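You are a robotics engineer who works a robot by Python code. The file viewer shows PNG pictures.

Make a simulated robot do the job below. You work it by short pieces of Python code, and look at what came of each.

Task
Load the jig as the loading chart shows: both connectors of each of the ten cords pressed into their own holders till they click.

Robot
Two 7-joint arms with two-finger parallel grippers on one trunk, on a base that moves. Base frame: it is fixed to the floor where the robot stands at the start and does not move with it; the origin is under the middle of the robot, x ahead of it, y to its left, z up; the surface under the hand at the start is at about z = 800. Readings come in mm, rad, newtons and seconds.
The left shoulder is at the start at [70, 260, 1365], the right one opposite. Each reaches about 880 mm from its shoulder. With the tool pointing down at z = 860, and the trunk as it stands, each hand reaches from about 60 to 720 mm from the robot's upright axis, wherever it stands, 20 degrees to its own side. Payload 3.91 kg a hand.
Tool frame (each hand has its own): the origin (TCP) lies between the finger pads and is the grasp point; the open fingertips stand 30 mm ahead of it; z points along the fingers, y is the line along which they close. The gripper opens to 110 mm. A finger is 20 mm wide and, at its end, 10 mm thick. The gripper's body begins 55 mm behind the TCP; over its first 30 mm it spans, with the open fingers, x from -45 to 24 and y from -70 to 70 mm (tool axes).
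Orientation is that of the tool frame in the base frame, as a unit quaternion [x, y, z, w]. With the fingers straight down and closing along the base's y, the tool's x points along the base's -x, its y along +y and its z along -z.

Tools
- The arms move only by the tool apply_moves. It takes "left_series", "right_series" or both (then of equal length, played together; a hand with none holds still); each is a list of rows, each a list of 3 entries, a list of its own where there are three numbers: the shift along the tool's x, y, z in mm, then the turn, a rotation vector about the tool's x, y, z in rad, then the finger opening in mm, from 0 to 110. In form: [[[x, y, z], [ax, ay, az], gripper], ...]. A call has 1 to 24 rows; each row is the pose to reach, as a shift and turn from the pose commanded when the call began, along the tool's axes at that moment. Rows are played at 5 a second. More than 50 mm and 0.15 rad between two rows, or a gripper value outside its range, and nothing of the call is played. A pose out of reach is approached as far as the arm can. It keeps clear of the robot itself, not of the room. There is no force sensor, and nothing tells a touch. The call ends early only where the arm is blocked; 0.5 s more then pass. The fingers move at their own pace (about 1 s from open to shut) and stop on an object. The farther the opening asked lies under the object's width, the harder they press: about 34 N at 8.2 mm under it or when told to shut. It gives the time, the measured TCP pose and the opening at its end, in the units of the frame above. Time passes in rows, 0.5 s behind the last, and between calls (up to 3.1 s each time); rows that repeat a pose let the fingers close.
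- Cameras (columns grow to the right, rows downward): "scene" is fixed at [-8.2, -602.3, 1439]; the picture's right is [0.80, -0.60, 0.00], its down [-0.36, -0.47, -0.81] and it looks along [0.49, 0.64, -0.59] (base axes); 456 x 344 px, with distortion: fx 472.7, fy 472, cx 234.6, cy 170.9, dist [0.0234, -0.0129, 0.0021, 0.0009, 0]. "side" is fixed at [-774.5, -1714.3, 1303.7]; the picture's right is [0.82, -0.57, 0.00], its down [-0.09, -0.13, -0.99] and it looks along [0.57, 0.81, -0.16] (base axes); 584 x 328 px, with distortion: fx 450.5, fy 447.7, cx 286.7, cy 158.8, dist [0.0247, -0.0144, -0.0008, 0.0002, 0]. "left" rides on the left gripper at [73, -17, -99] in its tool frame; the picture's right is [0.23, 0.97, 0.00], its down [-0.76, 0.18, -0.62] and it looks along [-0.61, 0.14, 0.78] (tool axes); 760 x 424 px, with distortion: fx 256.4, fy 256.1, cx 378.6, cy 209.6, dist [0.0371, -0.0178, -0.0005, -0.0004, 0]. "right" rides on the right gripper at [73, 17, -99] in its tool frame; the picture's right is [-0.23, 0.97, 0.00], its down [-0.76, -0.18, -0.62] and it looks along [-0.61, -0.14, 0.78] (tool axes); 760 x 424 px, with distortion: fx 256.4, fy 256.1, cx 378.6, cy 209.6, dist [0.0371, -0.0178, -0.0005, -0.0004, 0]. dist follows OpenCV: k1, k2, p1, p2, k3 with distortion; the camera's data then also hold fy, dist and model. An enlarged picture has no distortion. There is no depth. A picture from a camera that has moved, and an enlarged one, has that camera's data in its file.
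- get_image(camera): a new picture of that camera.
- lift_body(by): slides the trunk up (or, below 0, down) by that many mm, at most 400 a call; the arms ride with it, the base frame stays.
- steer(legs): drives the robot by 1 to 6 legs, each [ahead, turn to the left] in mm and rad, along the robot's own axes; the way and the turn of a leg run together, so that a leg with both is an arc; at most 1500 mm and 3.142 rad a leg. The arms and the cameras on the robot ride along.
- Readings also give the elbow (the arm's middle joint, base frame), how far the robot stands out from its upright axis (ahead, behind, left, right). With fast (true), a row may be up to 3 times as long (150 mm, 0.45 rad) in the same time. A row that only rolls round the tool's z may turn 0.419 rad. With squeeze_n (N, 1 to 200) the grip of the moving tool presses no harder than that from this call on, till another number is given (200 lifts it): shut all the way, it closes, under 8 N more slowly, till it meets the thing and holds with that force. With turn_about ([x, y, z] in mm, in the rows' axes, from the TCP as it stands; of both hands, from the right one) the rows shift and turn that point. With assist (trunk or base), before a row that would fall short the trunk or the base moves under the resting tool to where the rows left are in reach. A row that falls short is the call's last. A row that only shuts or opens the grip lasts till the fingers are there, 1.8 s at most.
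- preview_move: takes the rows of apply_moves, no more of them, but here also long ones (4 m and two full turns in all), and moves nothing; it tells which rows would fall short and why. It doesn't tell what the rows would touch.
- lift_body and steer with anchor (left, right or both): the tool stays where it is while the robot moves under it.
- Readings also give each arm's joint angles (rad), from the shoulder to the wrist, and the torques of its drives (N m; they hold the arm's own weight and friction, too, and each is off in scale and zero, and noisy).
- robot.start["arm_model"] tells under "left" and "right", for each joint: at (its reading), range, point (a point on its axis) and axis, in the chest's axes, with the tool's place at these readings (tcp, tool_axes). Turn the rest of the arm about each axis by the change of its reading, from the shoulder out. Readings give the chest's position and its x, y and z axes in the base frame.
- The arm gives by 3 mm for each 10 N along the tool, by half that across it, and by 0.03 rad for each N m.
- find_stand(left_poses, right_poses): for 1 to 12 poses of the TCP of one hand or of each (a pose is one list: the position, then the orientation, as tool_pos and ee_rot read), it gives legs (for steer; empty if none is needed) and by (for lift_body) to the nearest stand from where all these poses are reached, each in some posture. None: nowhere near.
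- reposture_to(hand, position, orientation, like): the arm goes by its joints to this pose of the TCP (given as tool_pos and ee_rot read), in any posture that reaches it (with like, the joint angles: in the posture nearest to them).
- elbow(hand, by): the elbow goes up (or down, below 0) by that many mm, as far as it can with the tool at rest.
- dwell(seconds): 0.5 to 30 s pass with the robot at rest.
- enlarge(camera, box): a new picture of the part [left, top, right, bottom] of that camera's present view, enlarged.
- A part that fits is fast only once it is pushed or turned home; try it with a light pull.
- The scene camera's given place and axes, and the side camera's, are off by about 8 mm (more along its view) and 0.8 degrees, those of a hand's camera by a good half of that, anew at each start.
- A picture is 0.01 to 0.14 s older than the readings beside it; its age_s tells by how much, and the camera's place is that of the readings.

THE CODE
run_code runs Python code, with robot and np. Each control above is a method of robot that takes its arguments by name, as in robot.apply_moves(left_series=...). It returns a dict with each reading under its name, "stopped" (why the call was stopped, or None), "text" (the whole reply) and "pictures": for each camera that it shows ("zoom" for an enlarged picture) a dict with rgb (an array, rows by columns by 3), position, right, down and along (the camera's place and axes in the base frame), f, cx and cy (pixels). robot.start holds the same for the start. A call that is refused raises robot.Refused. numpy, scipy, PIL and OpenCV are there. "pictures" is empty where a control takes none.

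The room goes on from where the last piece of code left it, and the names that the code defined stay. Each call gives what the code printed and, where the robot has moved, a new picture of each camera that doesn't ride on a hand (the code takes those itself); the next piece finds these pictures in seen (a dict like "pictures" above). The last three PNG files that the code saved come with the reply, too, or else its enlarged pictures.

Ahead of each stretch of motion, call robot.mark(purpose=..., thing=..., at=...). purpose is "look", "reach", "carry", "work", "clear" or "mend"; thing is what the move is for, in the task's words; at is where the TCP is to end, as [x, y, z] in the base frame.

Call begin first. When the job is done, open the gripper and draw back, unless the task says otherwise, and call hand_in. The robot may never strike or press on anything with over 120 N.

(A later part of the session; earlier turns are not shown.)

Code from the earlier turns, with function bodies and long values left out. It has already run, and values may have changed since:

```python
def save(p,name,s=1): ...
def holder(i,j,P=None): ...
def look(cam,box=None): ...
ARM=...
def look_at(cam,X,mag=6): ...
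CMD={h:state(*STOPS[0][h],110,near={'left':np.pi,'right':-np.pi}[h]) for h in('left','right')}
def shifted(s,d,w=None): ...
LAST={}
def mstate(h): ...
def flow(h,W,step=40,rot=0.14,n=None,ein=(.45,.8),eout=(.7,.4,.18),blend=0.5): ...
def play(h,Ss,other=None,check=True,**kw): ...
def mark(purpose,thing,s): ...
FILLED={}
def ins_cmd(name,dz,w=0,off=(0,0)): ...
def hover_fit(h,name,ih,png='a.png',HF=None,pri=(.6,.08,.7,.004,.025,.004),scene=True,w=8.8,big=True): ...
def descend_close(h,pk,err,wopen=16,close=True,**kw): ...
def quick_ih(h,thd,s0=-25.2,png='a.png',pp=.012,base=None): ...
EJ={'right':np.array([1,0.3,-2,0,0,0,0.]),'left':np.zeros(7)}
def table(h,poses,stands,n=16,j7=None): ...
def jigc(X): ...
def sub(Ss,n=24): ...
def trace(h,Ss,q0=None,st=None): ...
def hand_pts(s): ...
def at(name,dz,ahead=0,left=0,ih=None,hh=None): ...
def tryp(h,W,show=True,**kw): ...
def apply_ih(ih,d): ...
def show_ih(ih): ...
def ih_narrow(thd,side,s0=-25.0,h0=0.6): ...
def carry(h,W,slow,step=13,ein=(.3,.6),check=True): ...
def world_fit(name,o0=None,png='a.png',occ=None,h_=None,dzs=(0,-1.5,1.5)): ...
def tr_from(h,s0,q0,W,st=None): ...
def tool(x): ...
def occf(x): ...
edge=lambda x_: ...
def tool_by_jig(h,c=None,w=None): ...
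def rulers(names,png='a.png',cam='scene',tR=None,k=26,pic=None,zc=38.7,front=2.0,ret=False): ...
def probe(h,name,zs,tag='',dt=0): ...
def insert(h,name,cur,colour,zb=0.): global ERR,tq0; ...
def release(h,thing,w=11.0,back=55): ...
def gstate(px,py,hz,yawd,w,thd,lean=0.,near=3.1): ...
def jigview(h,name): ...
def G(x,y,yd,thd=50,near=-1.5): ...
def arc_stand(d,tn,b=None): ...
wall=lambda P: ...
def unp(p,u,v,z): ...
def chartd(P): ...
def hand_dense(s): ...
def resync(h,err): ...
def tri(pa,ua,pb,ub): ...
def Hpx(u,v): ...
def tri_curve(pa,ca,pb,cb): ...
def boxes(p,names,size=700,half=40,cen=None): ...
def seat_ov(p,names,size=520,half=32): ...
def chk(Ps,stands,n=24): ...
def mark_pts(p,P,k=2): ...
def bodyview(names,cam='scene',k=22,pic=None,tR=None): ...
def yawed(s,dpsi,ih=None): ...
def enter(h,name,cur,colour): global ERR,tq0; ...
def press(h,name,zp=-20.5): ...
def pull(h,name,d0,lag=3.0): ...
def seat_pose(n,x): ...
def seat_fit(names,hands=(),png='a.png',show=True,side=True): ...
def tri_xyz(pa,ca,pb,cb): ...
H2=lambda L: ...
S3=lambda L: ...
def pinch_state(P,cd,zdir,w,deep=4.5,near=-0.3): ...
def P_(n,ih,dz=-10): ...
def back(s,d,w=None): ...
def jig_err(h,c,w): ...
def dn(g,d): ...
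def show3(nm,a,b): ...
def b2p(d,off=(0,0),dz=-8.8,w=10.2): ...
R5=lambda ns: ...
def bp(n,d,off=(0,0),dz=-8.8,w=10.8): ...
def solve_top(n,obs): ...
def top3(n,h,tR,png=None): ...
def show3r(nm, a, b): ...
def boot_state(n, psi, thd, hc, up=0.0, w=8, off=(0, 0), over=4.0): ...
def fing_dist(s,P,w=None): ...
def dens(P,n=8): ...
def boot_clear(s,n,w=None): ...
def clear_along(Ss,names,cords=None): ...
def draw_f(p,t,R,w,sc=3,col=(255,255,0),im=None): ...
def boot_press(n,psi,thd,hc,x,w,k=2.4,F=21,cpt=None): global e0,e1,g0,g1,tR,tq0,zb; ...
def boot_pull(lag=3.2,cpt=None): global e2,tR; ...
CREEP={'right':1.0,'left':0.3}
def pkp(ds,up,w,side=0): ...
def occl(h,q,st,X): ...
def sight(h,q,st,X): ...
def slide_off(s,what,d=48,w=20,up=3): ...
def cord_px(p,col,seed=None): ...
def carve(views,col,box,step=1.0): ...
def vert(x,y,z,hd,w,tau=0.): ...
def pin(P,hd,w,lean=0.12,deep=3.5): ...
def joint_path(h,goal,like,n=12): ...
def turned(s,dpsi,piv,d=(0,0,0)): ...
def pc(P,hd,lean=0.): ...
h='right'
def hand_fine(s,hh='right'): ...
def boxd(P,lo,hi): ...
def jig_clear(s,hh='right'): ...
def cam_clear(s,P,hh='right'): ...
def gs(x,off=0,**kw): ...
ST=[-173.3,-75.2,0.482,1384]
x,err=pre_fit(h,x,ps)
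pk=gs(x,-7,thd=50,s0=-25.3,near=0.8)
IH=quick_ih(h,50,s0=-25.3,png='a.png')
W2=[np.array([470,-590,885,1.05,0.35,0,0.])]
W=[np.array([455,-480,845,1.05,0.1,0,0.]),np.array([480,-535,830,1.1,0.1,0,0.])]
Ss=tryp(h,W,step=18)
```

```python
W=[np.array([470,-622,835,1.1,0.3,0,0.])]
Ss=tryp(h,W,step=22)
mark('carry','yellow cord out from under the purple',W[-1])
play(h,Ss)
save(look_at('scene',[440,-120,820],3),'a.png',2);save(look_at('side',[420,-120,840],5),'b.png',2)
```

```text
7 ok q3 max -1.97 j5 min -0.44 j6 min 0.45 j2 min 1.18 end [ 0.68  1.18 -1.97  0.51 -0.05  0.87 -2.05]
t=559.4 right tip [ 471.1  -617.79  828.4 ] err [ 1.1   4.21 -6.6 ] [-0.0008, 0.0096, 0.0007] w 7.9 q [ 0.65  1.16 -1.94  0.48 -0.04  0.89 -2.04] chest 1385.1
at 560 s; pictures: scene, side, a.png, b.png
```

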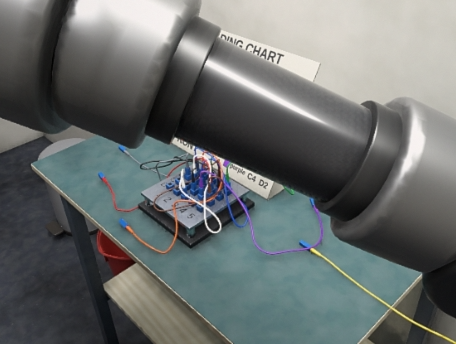

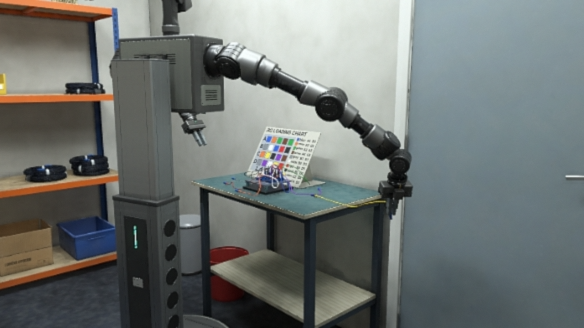

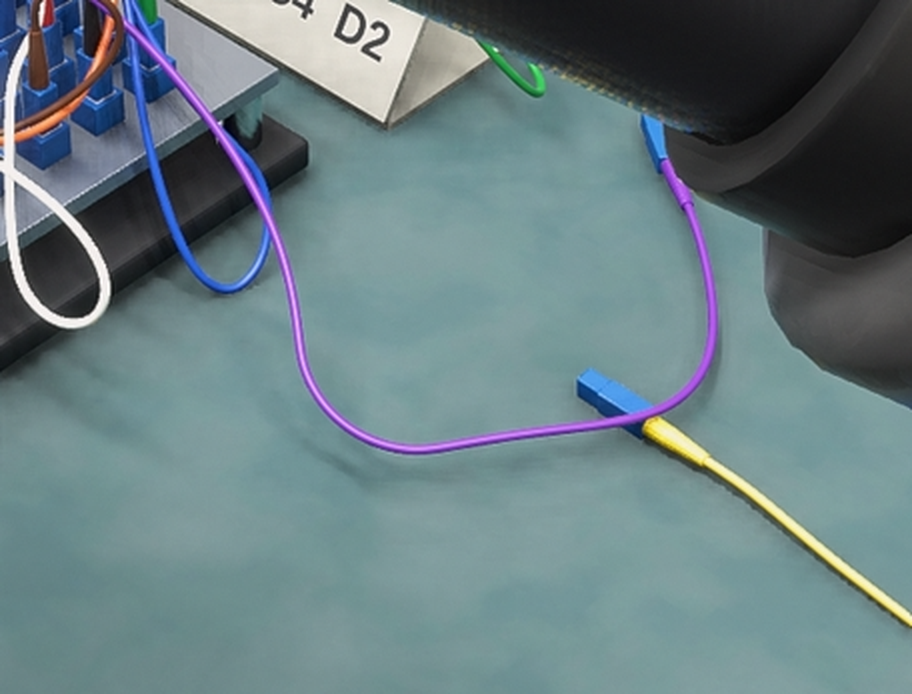

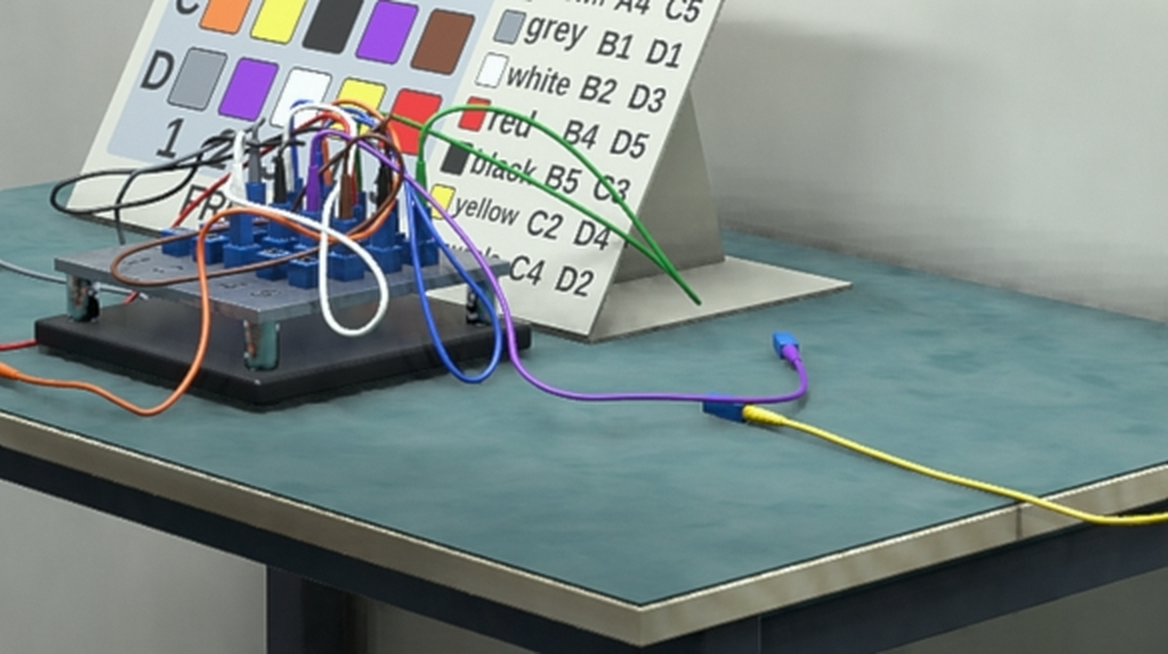

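```python
print(EJ,CREEP,FILLED.keys())
tg=at('C2',45,-6,16)
W=[np.array([400,-610,900,1.05,0.4,0,0.]),np.array([310,-555,975,0.95,0.5,0,0.]),np.array([275,-400,1040,0.8,0.6,0,0.]),np.array([320,-210,1000,0.6,0.72,0,0.]),np.array([345,-120,965,0.5,0.8,0,0.]),np.array([335,-40,962,0.35,0.95,0,0.]),shifted(at('C2',72,-18,0),0),tg]
Ss=tryp(h,W);print(np.round(tg,2));print(np.round(trace(h,Ss)[::3,:7],2))
```

```text
{'right': array([ 2.96,  2.68,  0.84, -0.  ,  0.01,  0.  ,  0.  ]), 'left': array([ 0.2 ,  0.82,  0.57, -0.  ,  0.  ,  0.  ,  0.  ])} {'right': 1.0, 'left': 0.3} dict_keys(['A3', 'A5', 'A1', 'A2', 'A4', 'B5', 'C5', 'B4', 'B3', 'B1', 'C3', 'B2', 'D3', 'C4'])
26 R18,19,20,21,22,23,24:j7 q3 max -1.28 j5 min -0.11 j6 min -1.18 j2 min 0.03 end [ 0.44  0.03 -1.28  1.44  1.47 -1.12 -3.  ]
[350.15  96.31 922.48   0.13   0.88   0.     0.  ]
[[ 0.74  1.27 -1.99  0.7  -0.06  0.78 -2.07]
 [ 0.89  1.67 -2.    1.35 -0.11  0.51 -2.15]
 [ 0.91  1.95 -1.97  1.86 -0.1   0.26 -2.12]
 [ 0.95  2.02 -1.94  2.26 -0.08 -0.1  -1.99]
 [ 1.03  1.76 -2.06  2.48  0.1  -0.59 -1.9 ]
 [ 0.92  1.26 -2.12  2.47  0.71 -1.03 -2.14]
 [ 0.43  0.73 -1.56  2.25  1.47 -1.15 -3.  ]
 [ 0.41  0.34 -1.39  1.86  1.47 -1.12 -3.  ]
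 [ 0.44  0.04 -1.29  1.47  1.47 -1.12 -3.  ]]
at 560 s; pictures: scene, side
```

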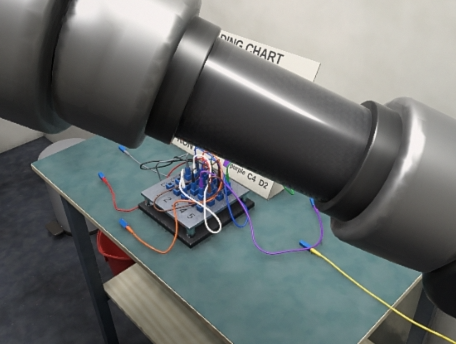

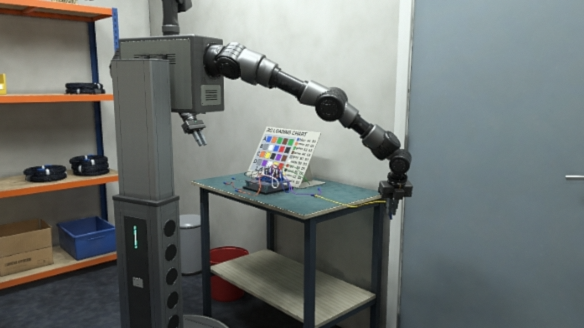

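```python
m,Q=table(h,[tg,at('C2',0),at('D4',0),at('D2',0)],[ST],n=40);print(np.round(m,2));print(np.round(Q[0],2))
A=[np.array([400,-610,900,1.05,0.3,0,0.]),np.array([310,-555,975,0.95,0.2,0,0.])]
for B in ([[280,-400,1030,0.9,0.1],[320,-230,990,0.9,0.3],[345,-130,960,0.75,0.6],[338,-50,962,0.45,0.9]],
          [[280,-400,1030,0.9,0.1],[320,-230,990,0.7,0.3],[350,-130,955,0.5,0.8],[335,-40,962,0.35,0.95]],
          [[280,-400,1030,0.9,0.1],[320,-230,990,0.9,0.2],[338,-80,950,0.82,0.56],[325,0,950,0.35,0.9]]):
    W=A+[np.r_[b,0,0.] for b in B]+[at('C2',70,-18,0),tg];Ss=tryp(h,W);print(np.round(trace(h,Ss)[9::3,:7],2))
```

```text
[[0.3  0.43 0.36 0.37]]
[[ 0.76  0.24 -1.4   1.66 -0.68 -1.71 -0.81]
 [ 0.84  0.23 -1.58  1.54 -0.85 -1.58 -0.48]
 [ 0.86  0.38 -1.81  1.75 -0.19 -1.65 -0.91]
 [ 0.83  0.27 -1.76  1.64 -0.12 -1.64 -1.02]]
26 R19,20,21,22,23,24:the arm ca q3 max -1.28 j5 min -1.12 j6 min -1.23 j2 min 0.03 end [ 0.44  0.03 -1.28  1.44  1.47 -1.12 -3.  ]
[[ 1.21  1.78 -1.65  2.3  -1.05 -0.23 -1.56]
 [ 1.21  1.47 -1.63  2.4  -1.1  -0.42 -1.18]
 [ 1.1   1.2  -1.65  2.34 -0.86 -0.73 -1.1 ]
 [ 0.58  0.95 -1.52  2.28  0.41 -1.23 -2.07]
 [ 0.44  0.37 -1.43  1.89  1.47 -1.17 -3.  ]
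 [ 0.44  0.04 -1.29  1.47  1.47 -1.12 -3.  ]]
26 R18,19,20,21,22,23,24:j5, 7 q3 max -1.28 j5 min -1.13 j6 min -1.20 j2 min 0.03 end [ 0.44  0.03 -1.28  1.44  1.47 -1.12 -3.  ]
[[ 1.21  1.78 -1.65  2.3  -1.05 -0.23 -1.54]
 [ 1.21  1.46 -1.63  2.42 -1.12 -0.45 -1.03]
 [ 1.05  1.19 -1.65  2.38 -0.84 -0.93 -0.89]
 [ 0.41  0.73 -1.55  2.24  1.47 -1.13 -3.  ]
 [ 0.4   0.35 -1.39  1.86  1.47 -1.11 -3.  ]
 [ 0.44  0.04 -1.29  1.47  1.47 -1.12 -3.  ]]
27 ok q3 max -1.49 j5 min -1.20 j6 min -1.76 j2 min 0.26 end [ 0.8   0.26 -1.53  1.69 -0.35 -1.7  -1.02]
[[ 1.21  1.78 -1.65  2.29 -1.06 -0.22 -1.57]
 [ 1.22  1.44 -1.59  2.39 -1.2  -0.37 -1.12]
 [ 1.17  1.14 -1.61  2.33 -1.12 -0.59 -0.94]
 [ 0.97  0.9  -1.59  2.24 -0.81 -1.03 -0.99]
 [ 0.91  0.61 -1.7   2.14 -0.52 -1.57 -0.9 ]
 [ 0.78  0.3  -1.49  1.78 -0.36 -1.75 -1.06]]
at 560 s; pictures: scene, side
```

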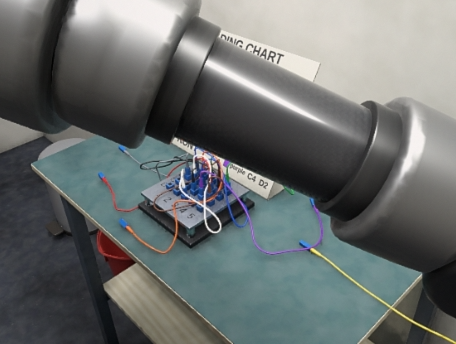

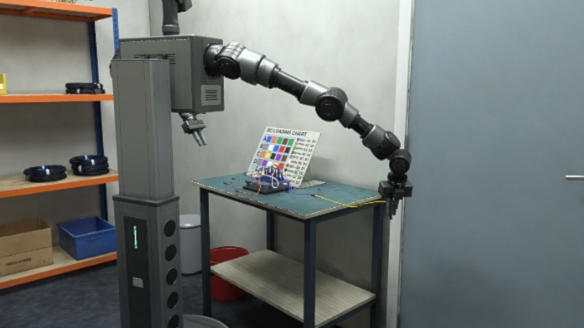

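```python
W=A+[np.r_[b,0,0.] for b in [[280,-400,1030,0.9,0.1],[320,-230,990,0.9,0.2],[338,-80,950,0.82,0.56],[325,0,950,0.35,0.9]]]+[at('C2',70,-18,0),tg]
Ss=flow(h,W);q=trace(h,Ss)[-1,:7]
for n in('C2','D4','D2'):
    P=Ss+[at(n,z) for z in(40,30,20,10,5,0,-5,-10,-15,-20)] if n=='C2' else Ss+[tg+(at(n,45)-tg)*u for u in(.25,.5,.75,1)]+[at(n,z) for z in(40,30,20,10,5,0,-5,-10,-15,-20)]
    print(n);print(np.round(trace(h,P)[-10::2,:7],2))
print(np.round(ARM[h]['rng'],2).T)
```

```text
C2
[[ 0.81  0.3  -1.55  1.7  -0.35 -1.67 -1.  ]
 [ 0.82  0.29 -1.62  1.65 -0.34 -1.63 -0.95]
 [ 0.84  0.27 -1.67  1.6  -0.33 -1.6  -0.91]
 [ 0.84  0.26 -1.7   1.57 -0.32 -1.57 -0.89]
 [ 0.85  0.25 -1.74  1.54 -0.31 -1.55 -0.87]]
D4
[[ 0.79  0.41 -1.61  1.86 -0.36 -1.73 -0.94]
 [ 0.81  0.39 -1.68  1.81 -0.36 -1.69 -0.86]
 [ 0.83  0.38 -1.73  1.76 -0.36 -1.66 -0.82]
 [ 0.84  0.36 -1.77  1.73 -0.35 -1.64 -0.79]
 [ 0.85  0.35 -1.8   1.7  -0.35 -1.62 -0.76]]
D2
[[ 0.79  0.29 -1.57  1.75 -0.35 -1.73 -0.98]
 [ 0.8   0.28 -1.63  1.69 -0.35 -1.69 -0.92]
 [ 0.81  0.26 -1.68  1.64 -0.34 -1.66 -0.88]
 [ 0.82  0.25 -1.71  1.61 -0.33 -1.63 -0.86]
 [ 0.83  0.24 -1.75  1.58 -0.32 -1.61 -0.84]]
[[-1.15 -0.4  -2.57  0.03 -1.47 -2.01 -3.  ]
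 [ 2.97  2.57  2.57  2.51  1.47  2.01  3.  ]]
at 560 s; pictures: none, as the robot has not moved
```

```python
mark('carry','yellow connector to C2',tg)
play(h,Ss)
e,tR=jig_err(h,holder(2,1),8.8);EJ[h]=e
pH=look('right');pS=look('scene')
save(pS,'a.png',3);save(look_at('right',holder(2,1)+[0,0,20],2.5),'b.png',2);save(look_at('scene',holder(2,1.5)+[0,0,30],5),'c.png',2.5)
```

```text
t=566.6 right tip [354.69  99.71 922.96] err [4.54 3.4  0.48] [-0.0013, 0.0083, 0.0108] w 7.9 q [ 0.87  0.26 -1.73  1.69  0.16 -1.69 -1.33] chest 1384.6
jig fit [38] 0.36 err [3.1  3.22 0.6 ] [-0.0013, 0.0082, 0.0103]
at 567 s; pictures: scene, side, a.png, b.png, c.png
```

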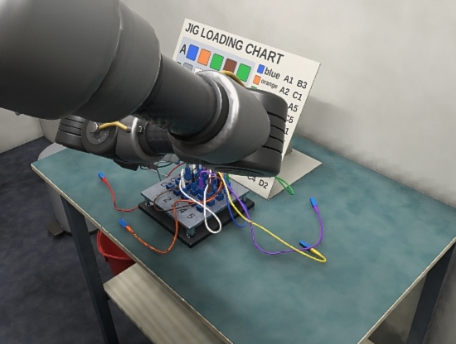

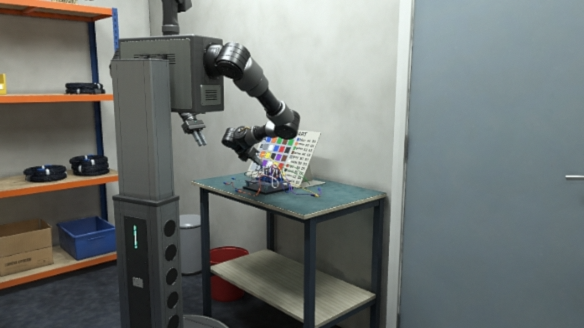

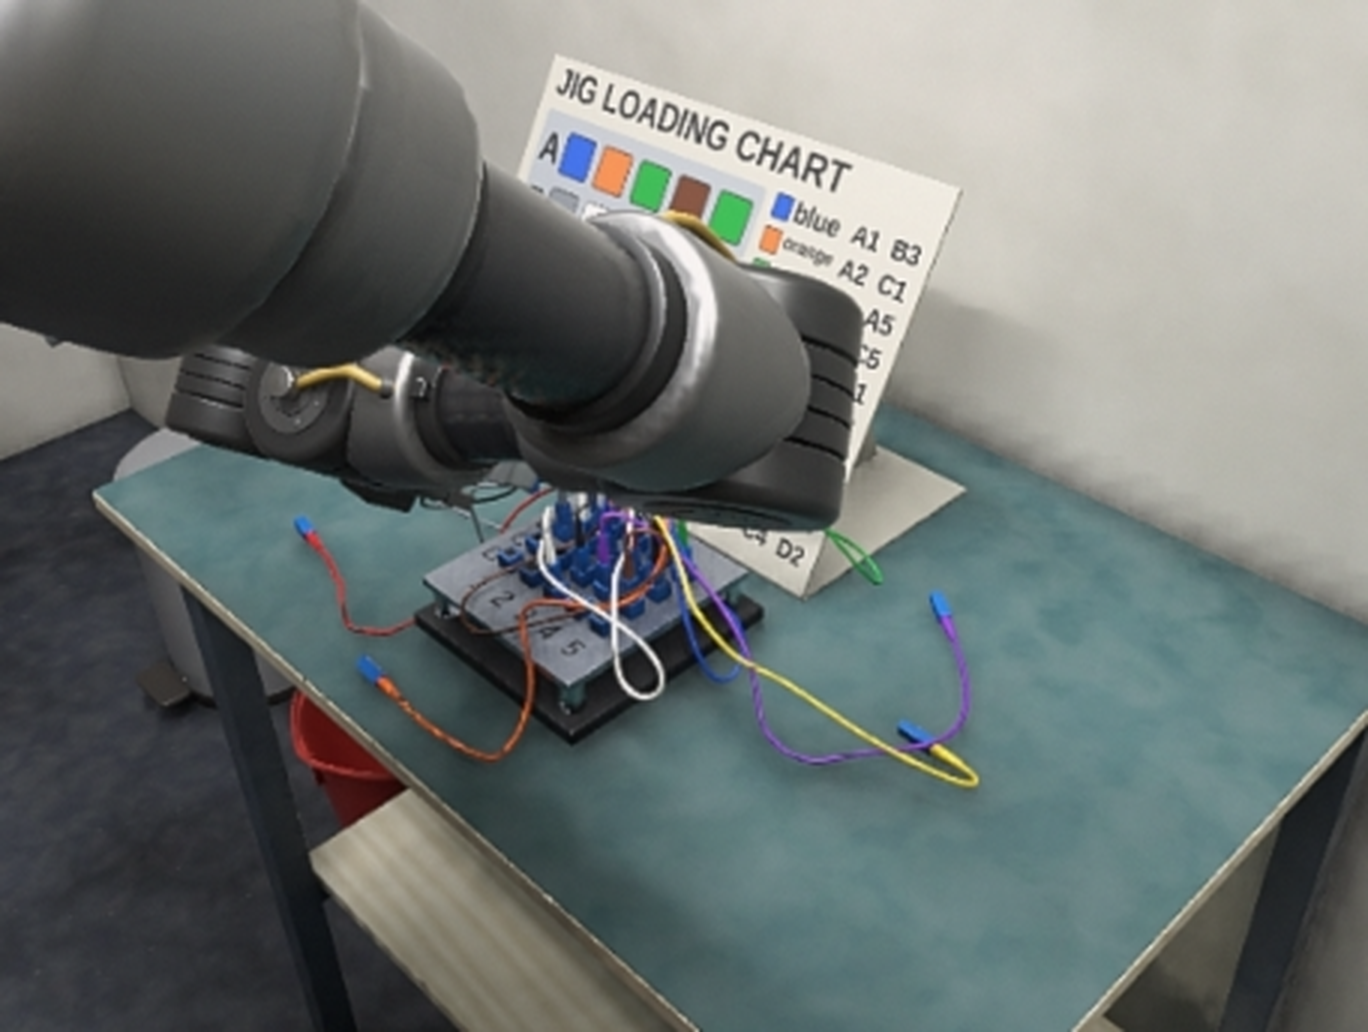

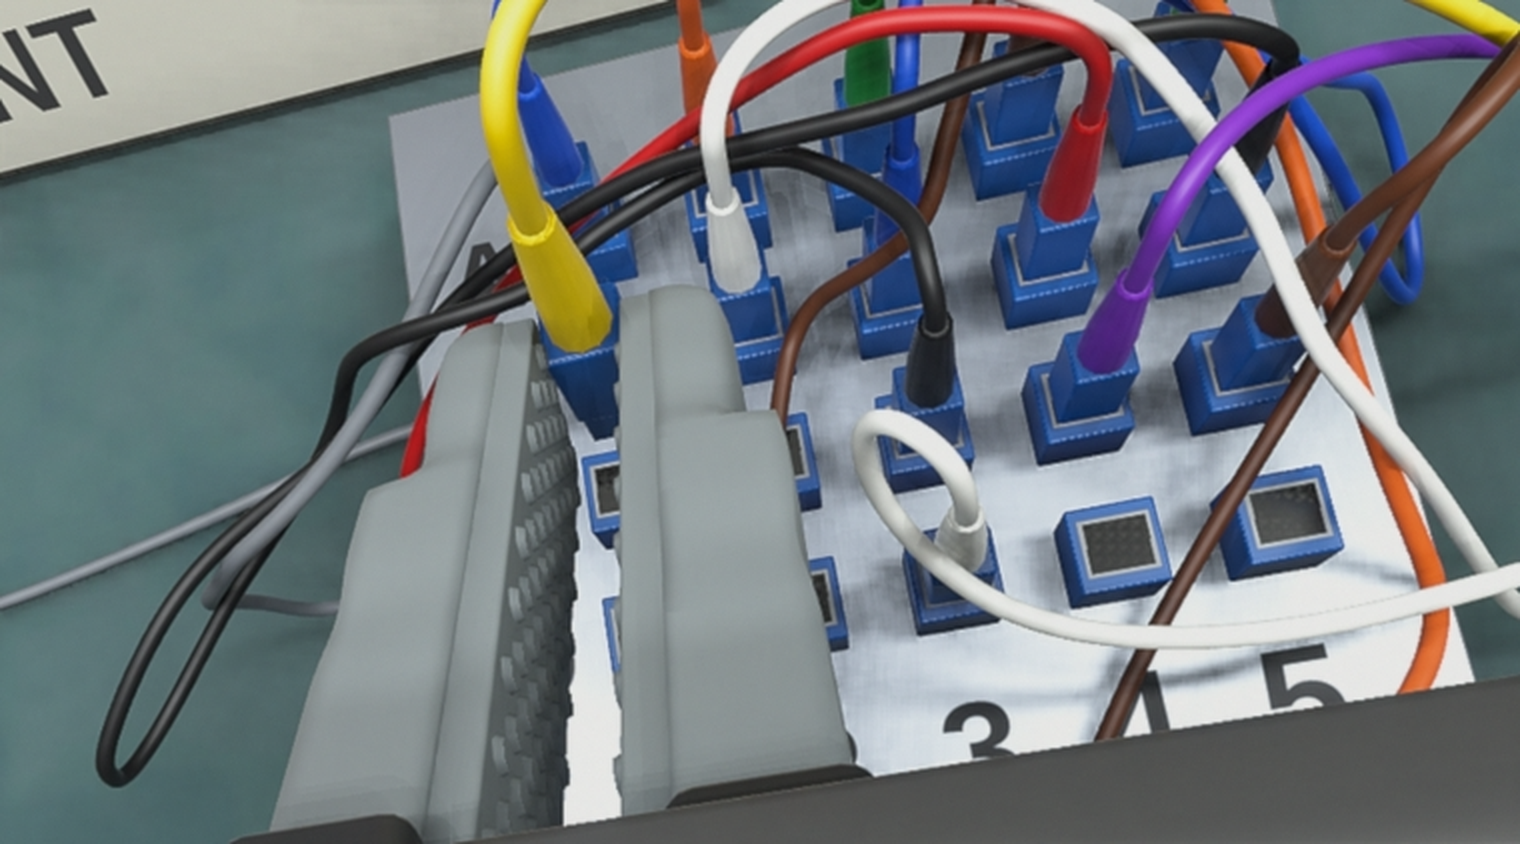

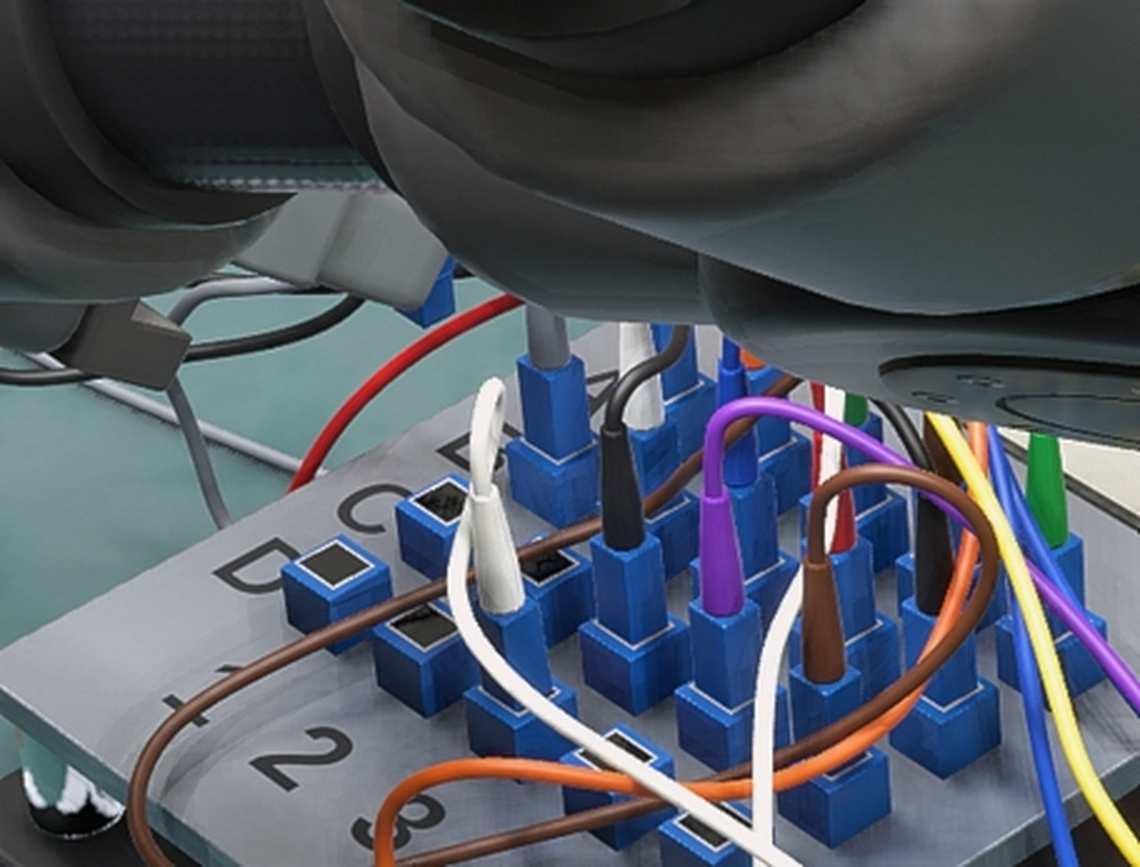

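```python
tg=at('C2',5.5,0,11)
Ss=flow(h,[at('C2',22,-2,15),tg],step=16)
mark('carry','yellow connector to C2',tg)
play(h,Ss)
IH,cur=hover_fit(h,'C2',IH)
save(look_at('scene',holder(2,1)+[0,0,12],6),'b.png',2.5);save(look_at('right',holder(2,1)+[0,0,15],3),'c.png',2)
```

```text
t=567.9 right tip [360.8  95.6 885.6] err [4.2  4.01 2.38] [-0.0012, 0.0054, 0.0103] w 7.9 q [ 0.85  0.25 -1.78  1.58  0.16 -1.59 -1.27] chest 1384.6
tool corr [-1.37 -0.36 -0.6 ] [-0.0001, -0.0004, -0.0001] [42, 3] 0.51
in hand d [-0.09 -0.03 -0.38] [-0.001, -0.002, -0.004] depth -0.26 [56, 43, 6] 0.36 slant 50.25 deg, finger corner s -27.30 h 1.85, nose y -0.04, yaw -0.16 roll 0.07
NOSE from C2 ahead 0.04 left 11.64 up 7.14 | tilt about ahead 0.014 left -0.004 up -0.001
at 569 s; pictures: scene, side, a.png, b.png, c.png
```

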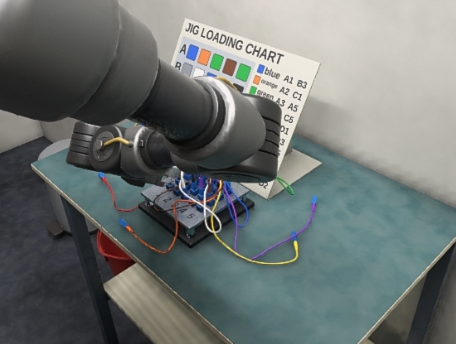

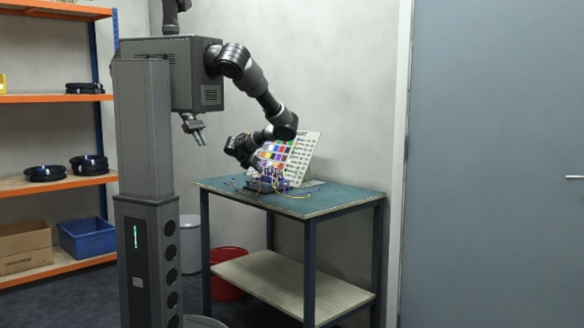

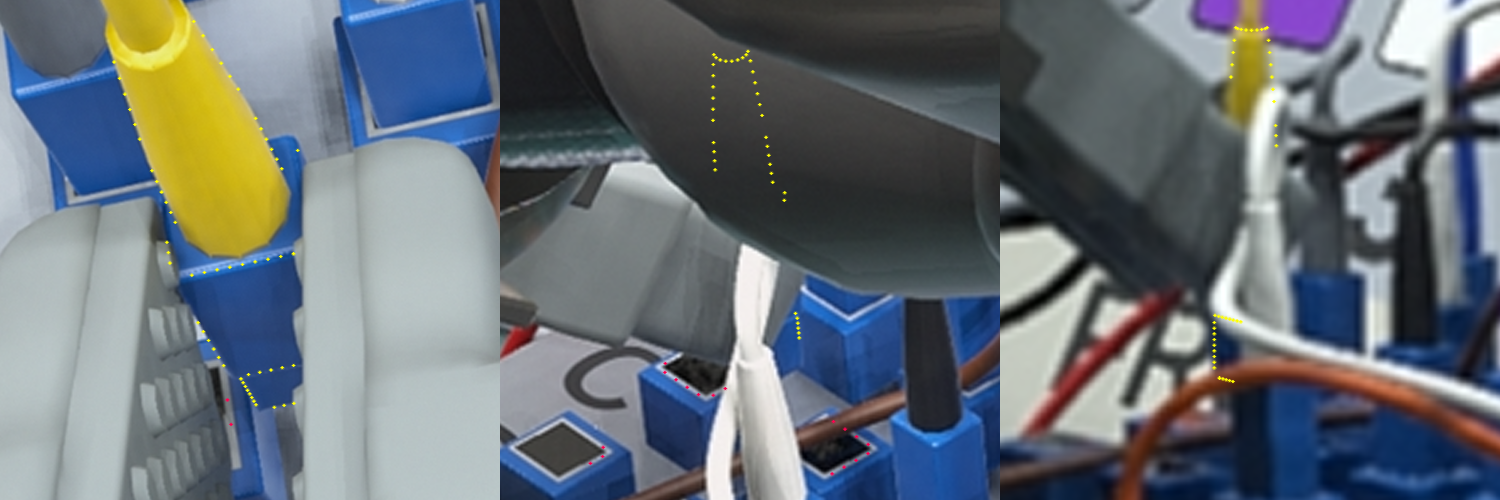

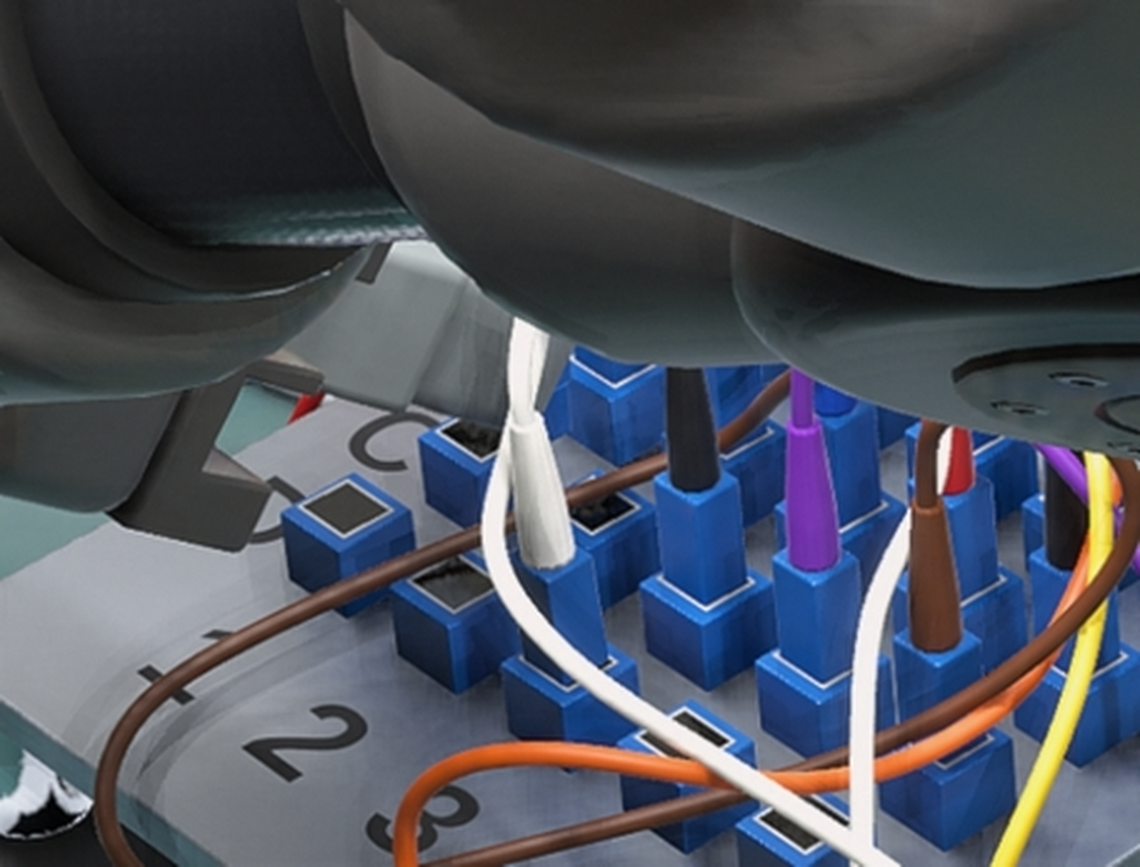

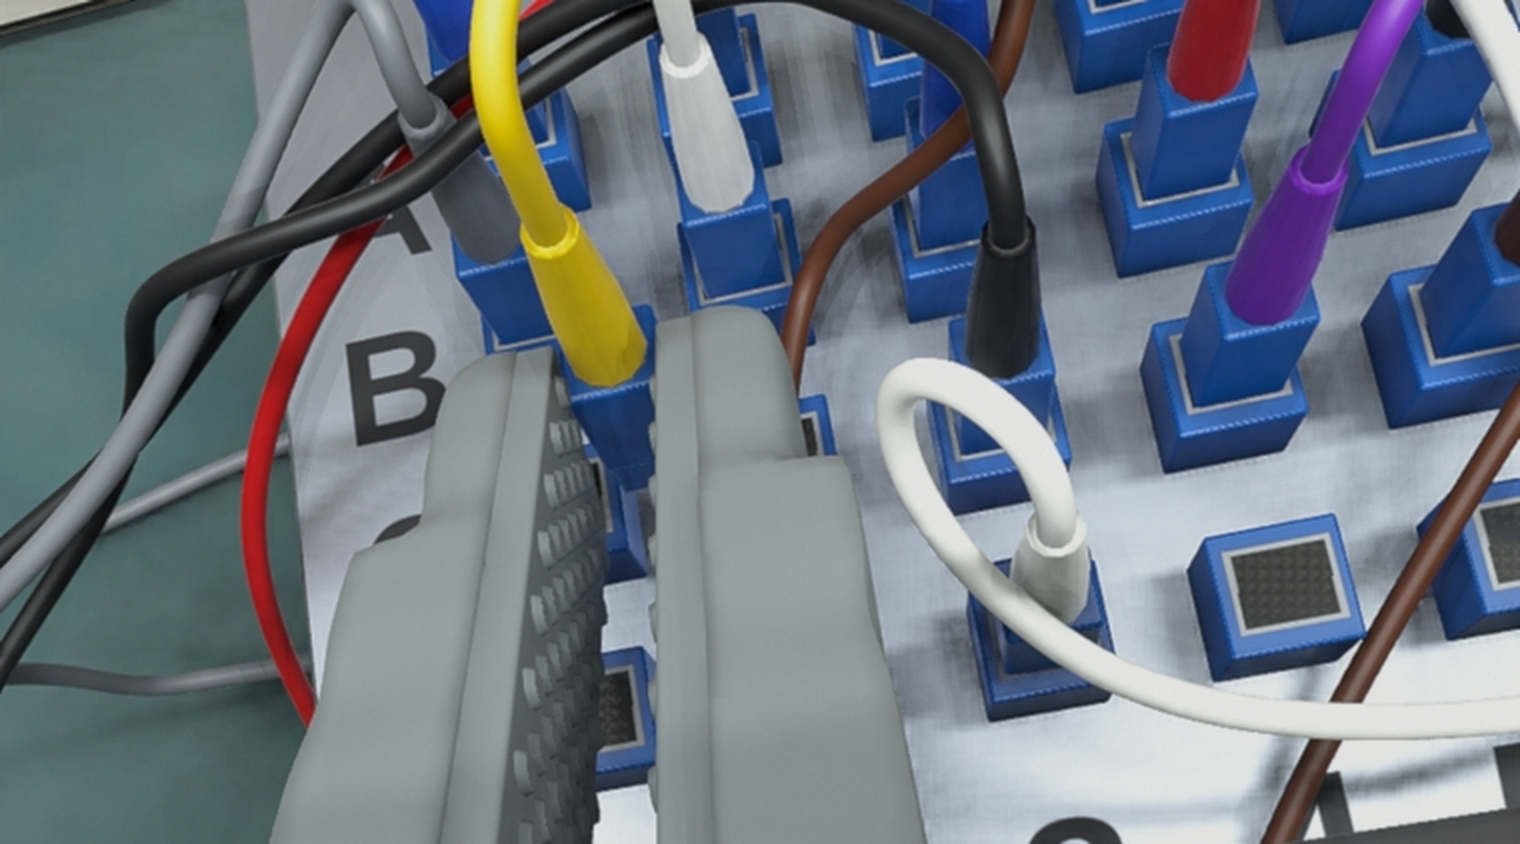

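```python
pH=look_at('right',holder(2,1)+[0,0,15],3);pS=look_at('scene',holder(2,1)+[0,0,12],6)
k=3/2.5
B=show3r('brown',[(900,178),(860,205),(825,245),(805,295),(795,345),(790,385)],np.array([(790,378),(725,437),(660,465),(570,500),(490,535),(400,572),(300,615),(200,660)])*k)
for n,(du,dv) in (('D2',(0,0)),):
    pass
def on_ray_h(p,u,v,hh): return jigc(unp(p,u,v,holder(0,0)[2]+hh))[0]
for u in((660,465),(570,500),(490,535),(400,572),(300,615)): print(u,[np.round(on_ray_h(pS,u[0]/2.5,u[1]/2.5,hh)[:2],2).tolist() for hh in(1.5,4,7)])
```

```text
brown [[1.13, 2.72, 18.04, 0.06], [1.11, 2.55, 13.49, 0.1], [1.14, 2.38, 8.45, 0.1], [1.28, 2.26, 4.77, 0.04], [1.48, 2.17, 3.7, 0.01], [1.66, 2.12, 3.22, 0.02]]
(660, 465) [[1.53, 2.05], [1.61, 2.17], [1.71, 2.3]]
(570, 500) [[2.1, 1.94], [2.18, 2.05], [2.28, 2.19]]
(490, 535) [[2.63, 1.87], [2.71, 1.98], [2.8, 2.12]]
(400, 572) [[3.2, 1.77], [3.27, 1.88], [3.36, 2.02]]
(300, 615) [[3.83, 1.67], [3.9, 1.79], [3.99, 1.93]]
at 569 s; pictures: 4444_zoom.png, 4446_zoom.png
```

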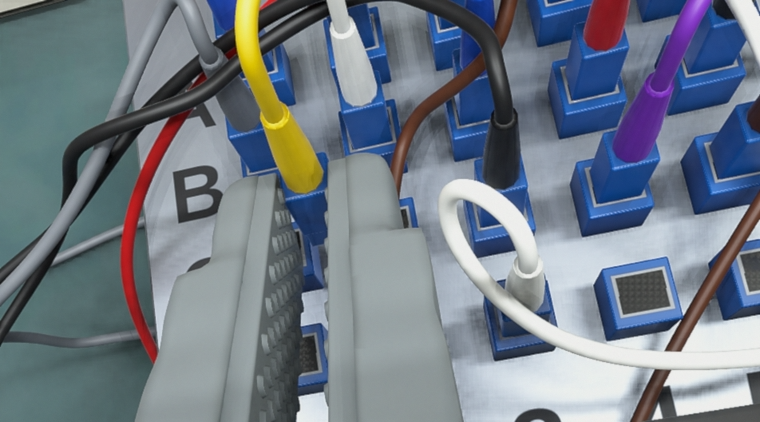

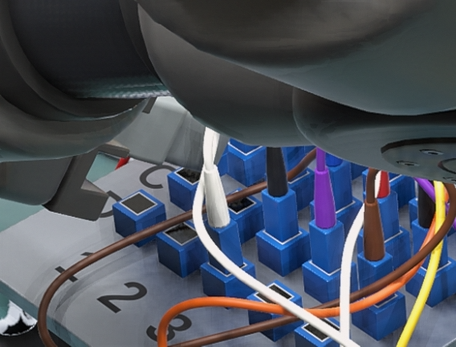

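```python
ERR=cur-CMD[h];ERR[6]=0
mark('work','yellow connector pushes the brown leg off C2',ins_cmd('C2',0.8))
m0=mstate(h)-CMD[h]
play(h,[ins_cmd('C2',z,0,(0,11.3)) for z in(4,1.6,0.8)],check=False)
dz=(mstate(h)-CMD[h]-m0);print('drift',dz[:3]);ERR[:3]+=dz[:3]
play(h,[ins_cmd('C2',0.8,0,(0,l)) for l in(10,7,3.5,1,-0.3)],check=False)
IH,cur=hover_fit(h,'C2',IH)
save(look_at('scene',holder(2,1)+[0,0,12],6),'b.png',2.5);save(look_at('right',holder(2,1)+[0,0,15],3),'c.png',2)
```

```text
t=570.3 right tip [360.04  95.46 879.16] err [3.38 3.92 2.26] [-0.0029, 0.0052, 0.0072] w 7.9 q [ 0.84  0.24 -1.77  1.56  0.14 -1.59 -1.28] chest 1384.6
drift [-0.83 -0.06 -0.22]
t=571.6 right tip [362.41  85.19 878.06] err [3.42 5.1  0.94] [-0.0001, 0.0049, 0.008] w 7.9 q [ 0.85  0.27 -1.79  1.59  0.15 -1.59 -1.27] chest 1384.6
tool corr [-0.21 -1.18  0.28] [-0.0005, -0.0002, -0.0011] [35, 2] 0.49
in hand d [0.24 0.   0.28] [-0.001, -0.066, 0.002] depth -0.12 [54, 40, 20] 0.33 slant 54.05 deg, finger corner s -27.68 h 2.08, nose y 0.01, yaw -0.02 roll 0.14
NOSE from C2 ahead -0.20 left -0.11 up 0.02 | tilt about ahead -0.005 left 0.067 up 0.001
at 572 s; pictures: scene, side, a.png, b.png, c.png
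```

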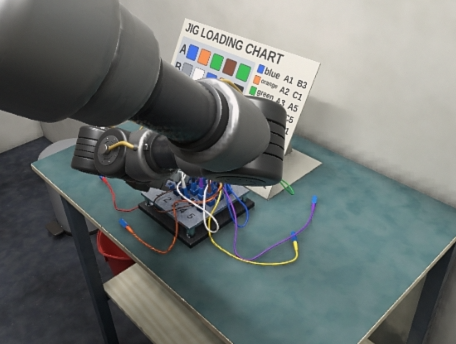

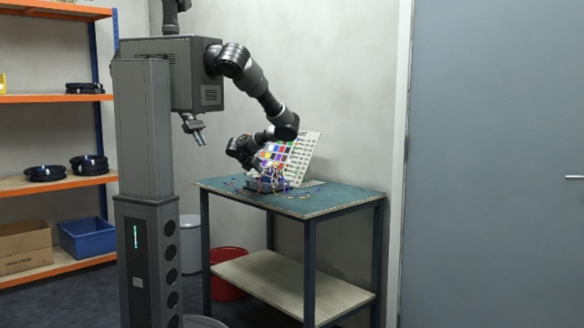

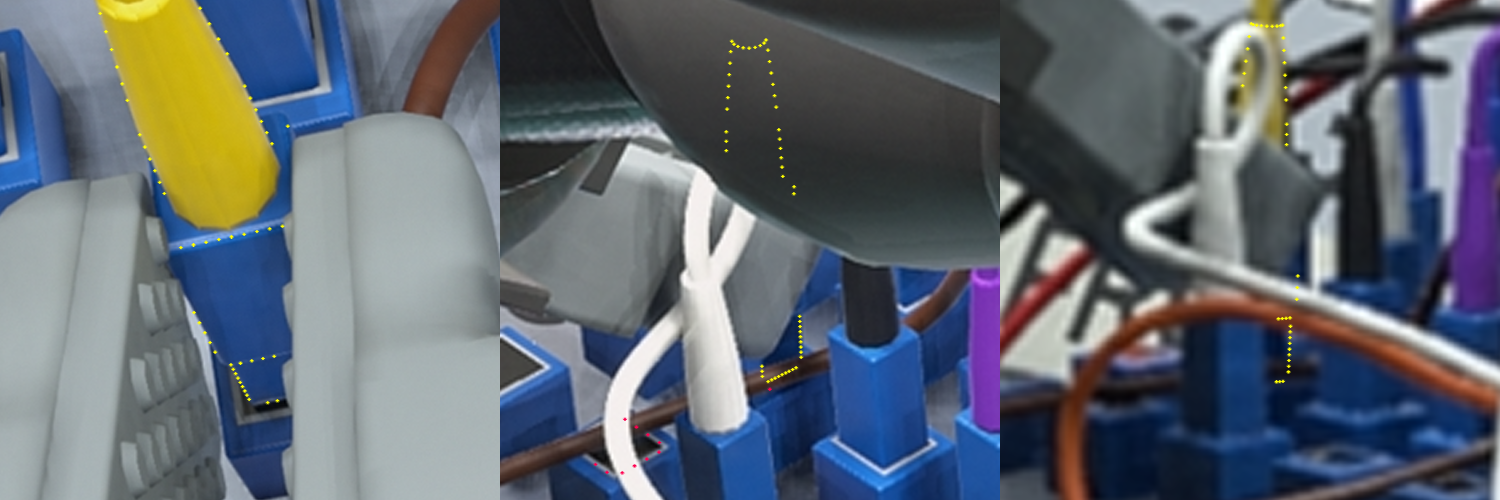

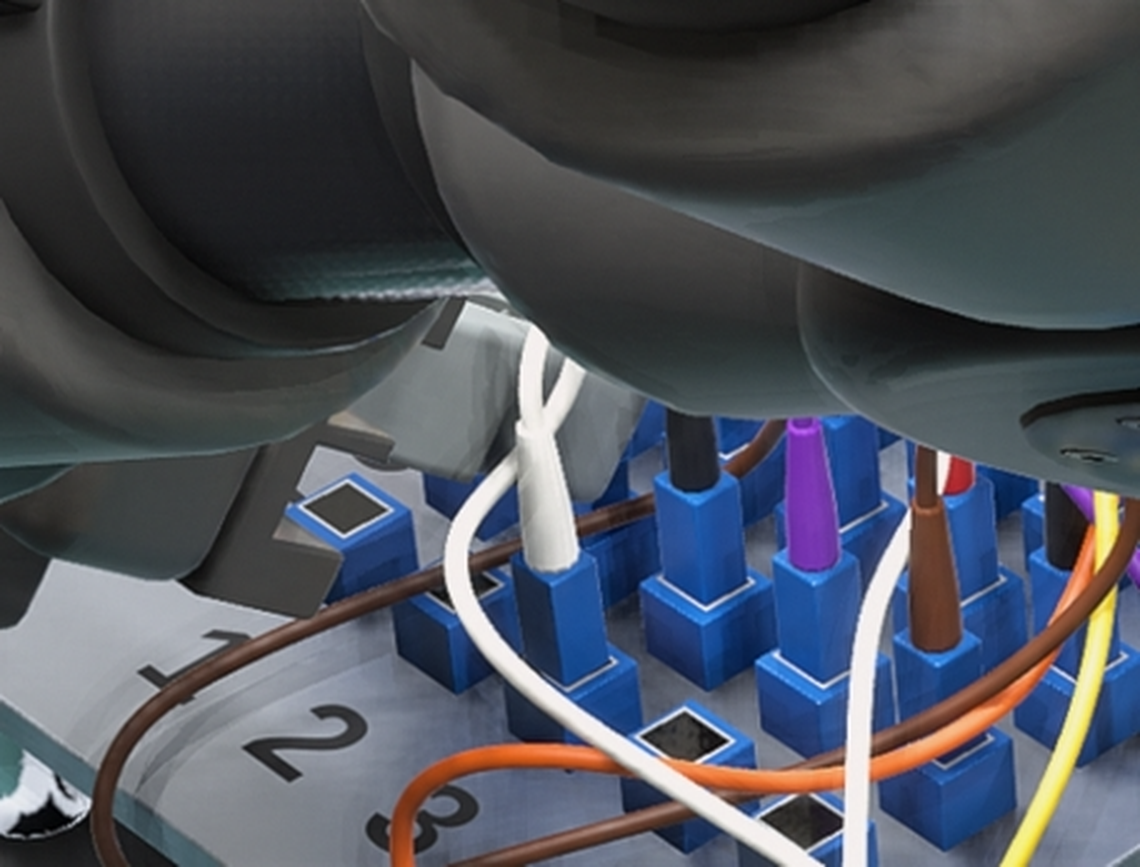

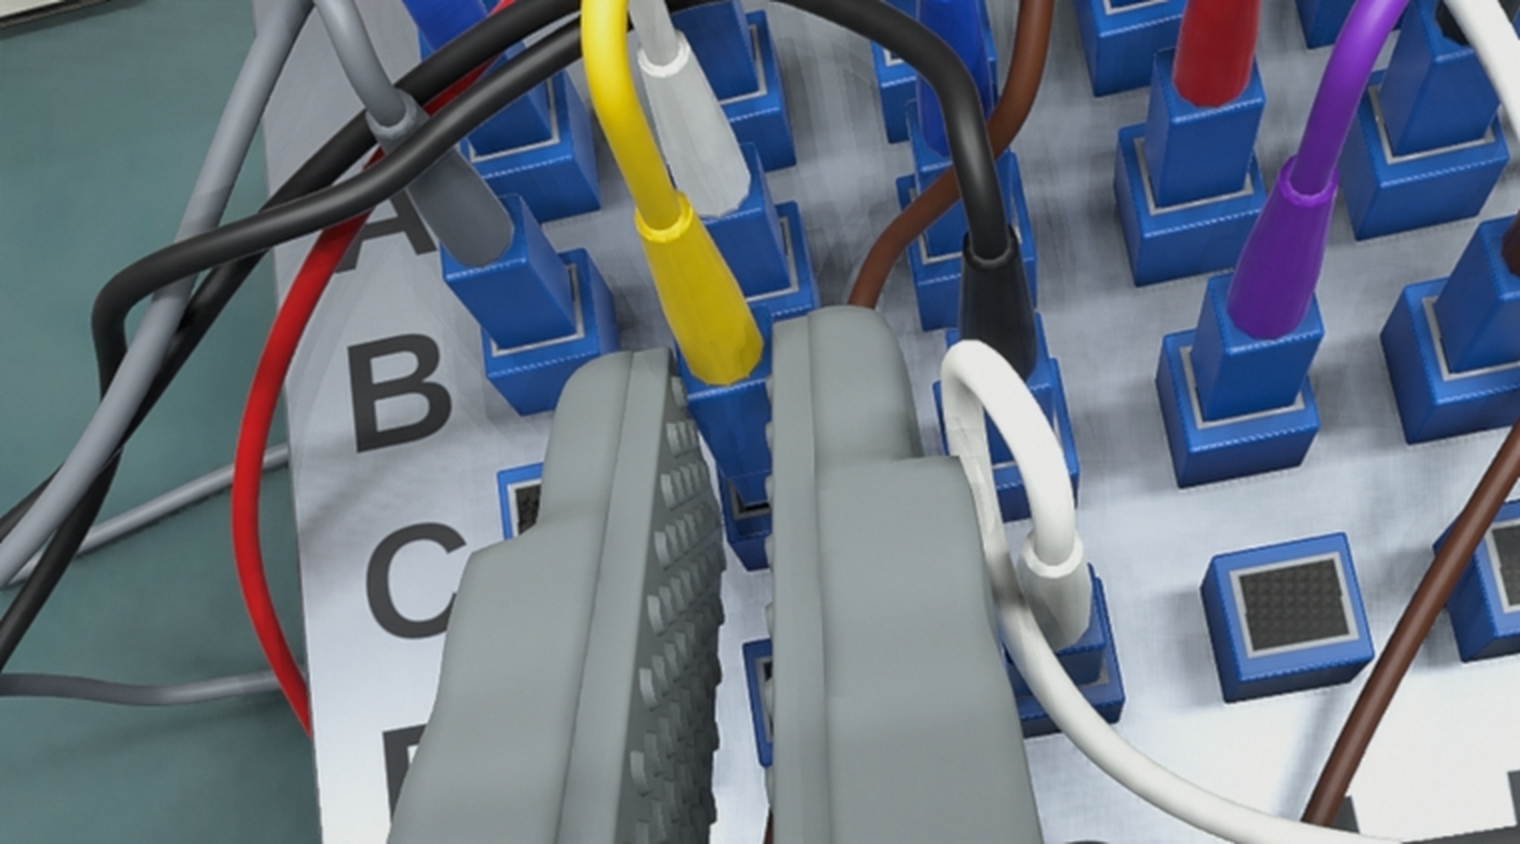

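```python
ERR=cur-CMD[h];ERR[6]=0
mark('work','yellow connector into C2',ins_cmd('C2',0.6))
a=CMD[h].copy();b=ins_cmd('C2',0.6)
play(h,[a+(b-a)*u+np.r_[0,0,0.5*np.sin(np.pi*u),0,0,0,0] for u in(.35,.75,1)],check=False)
IH,cur=hover_fit(h,'C2',IH)
```

```text
t=572.6 right tip [361.65  84.94 879.08] err [3.78 4.97 1.62] [-0.0042, 0.0048, 0.0086] w 7.9 q [ 0.9   0.24 -1.92  1.57  0.18 -1.62 -1.18] chest 1384.6
tool corr [-0.86 -1.48 -0.44] [0.0002, -0.0004, 0.0001] [33] 0.48
in hand d [ 0.33 -0.11 -0.15] [-0.0, -0.005, -0.011] depth 0.27 [56, 44, 34] 0.4 slant 54.35 deg, finger corner s -28.01 h 2.27, nose y -0.33, yaw -0.66 roll 0.16
NOSE from C2 ahead -0.14 left 0.00 up -0.12 | tilt about ahead 0.013 left 0.005 up -0.003
at 573 s; pictures: scene, side, a.png, b.png
```

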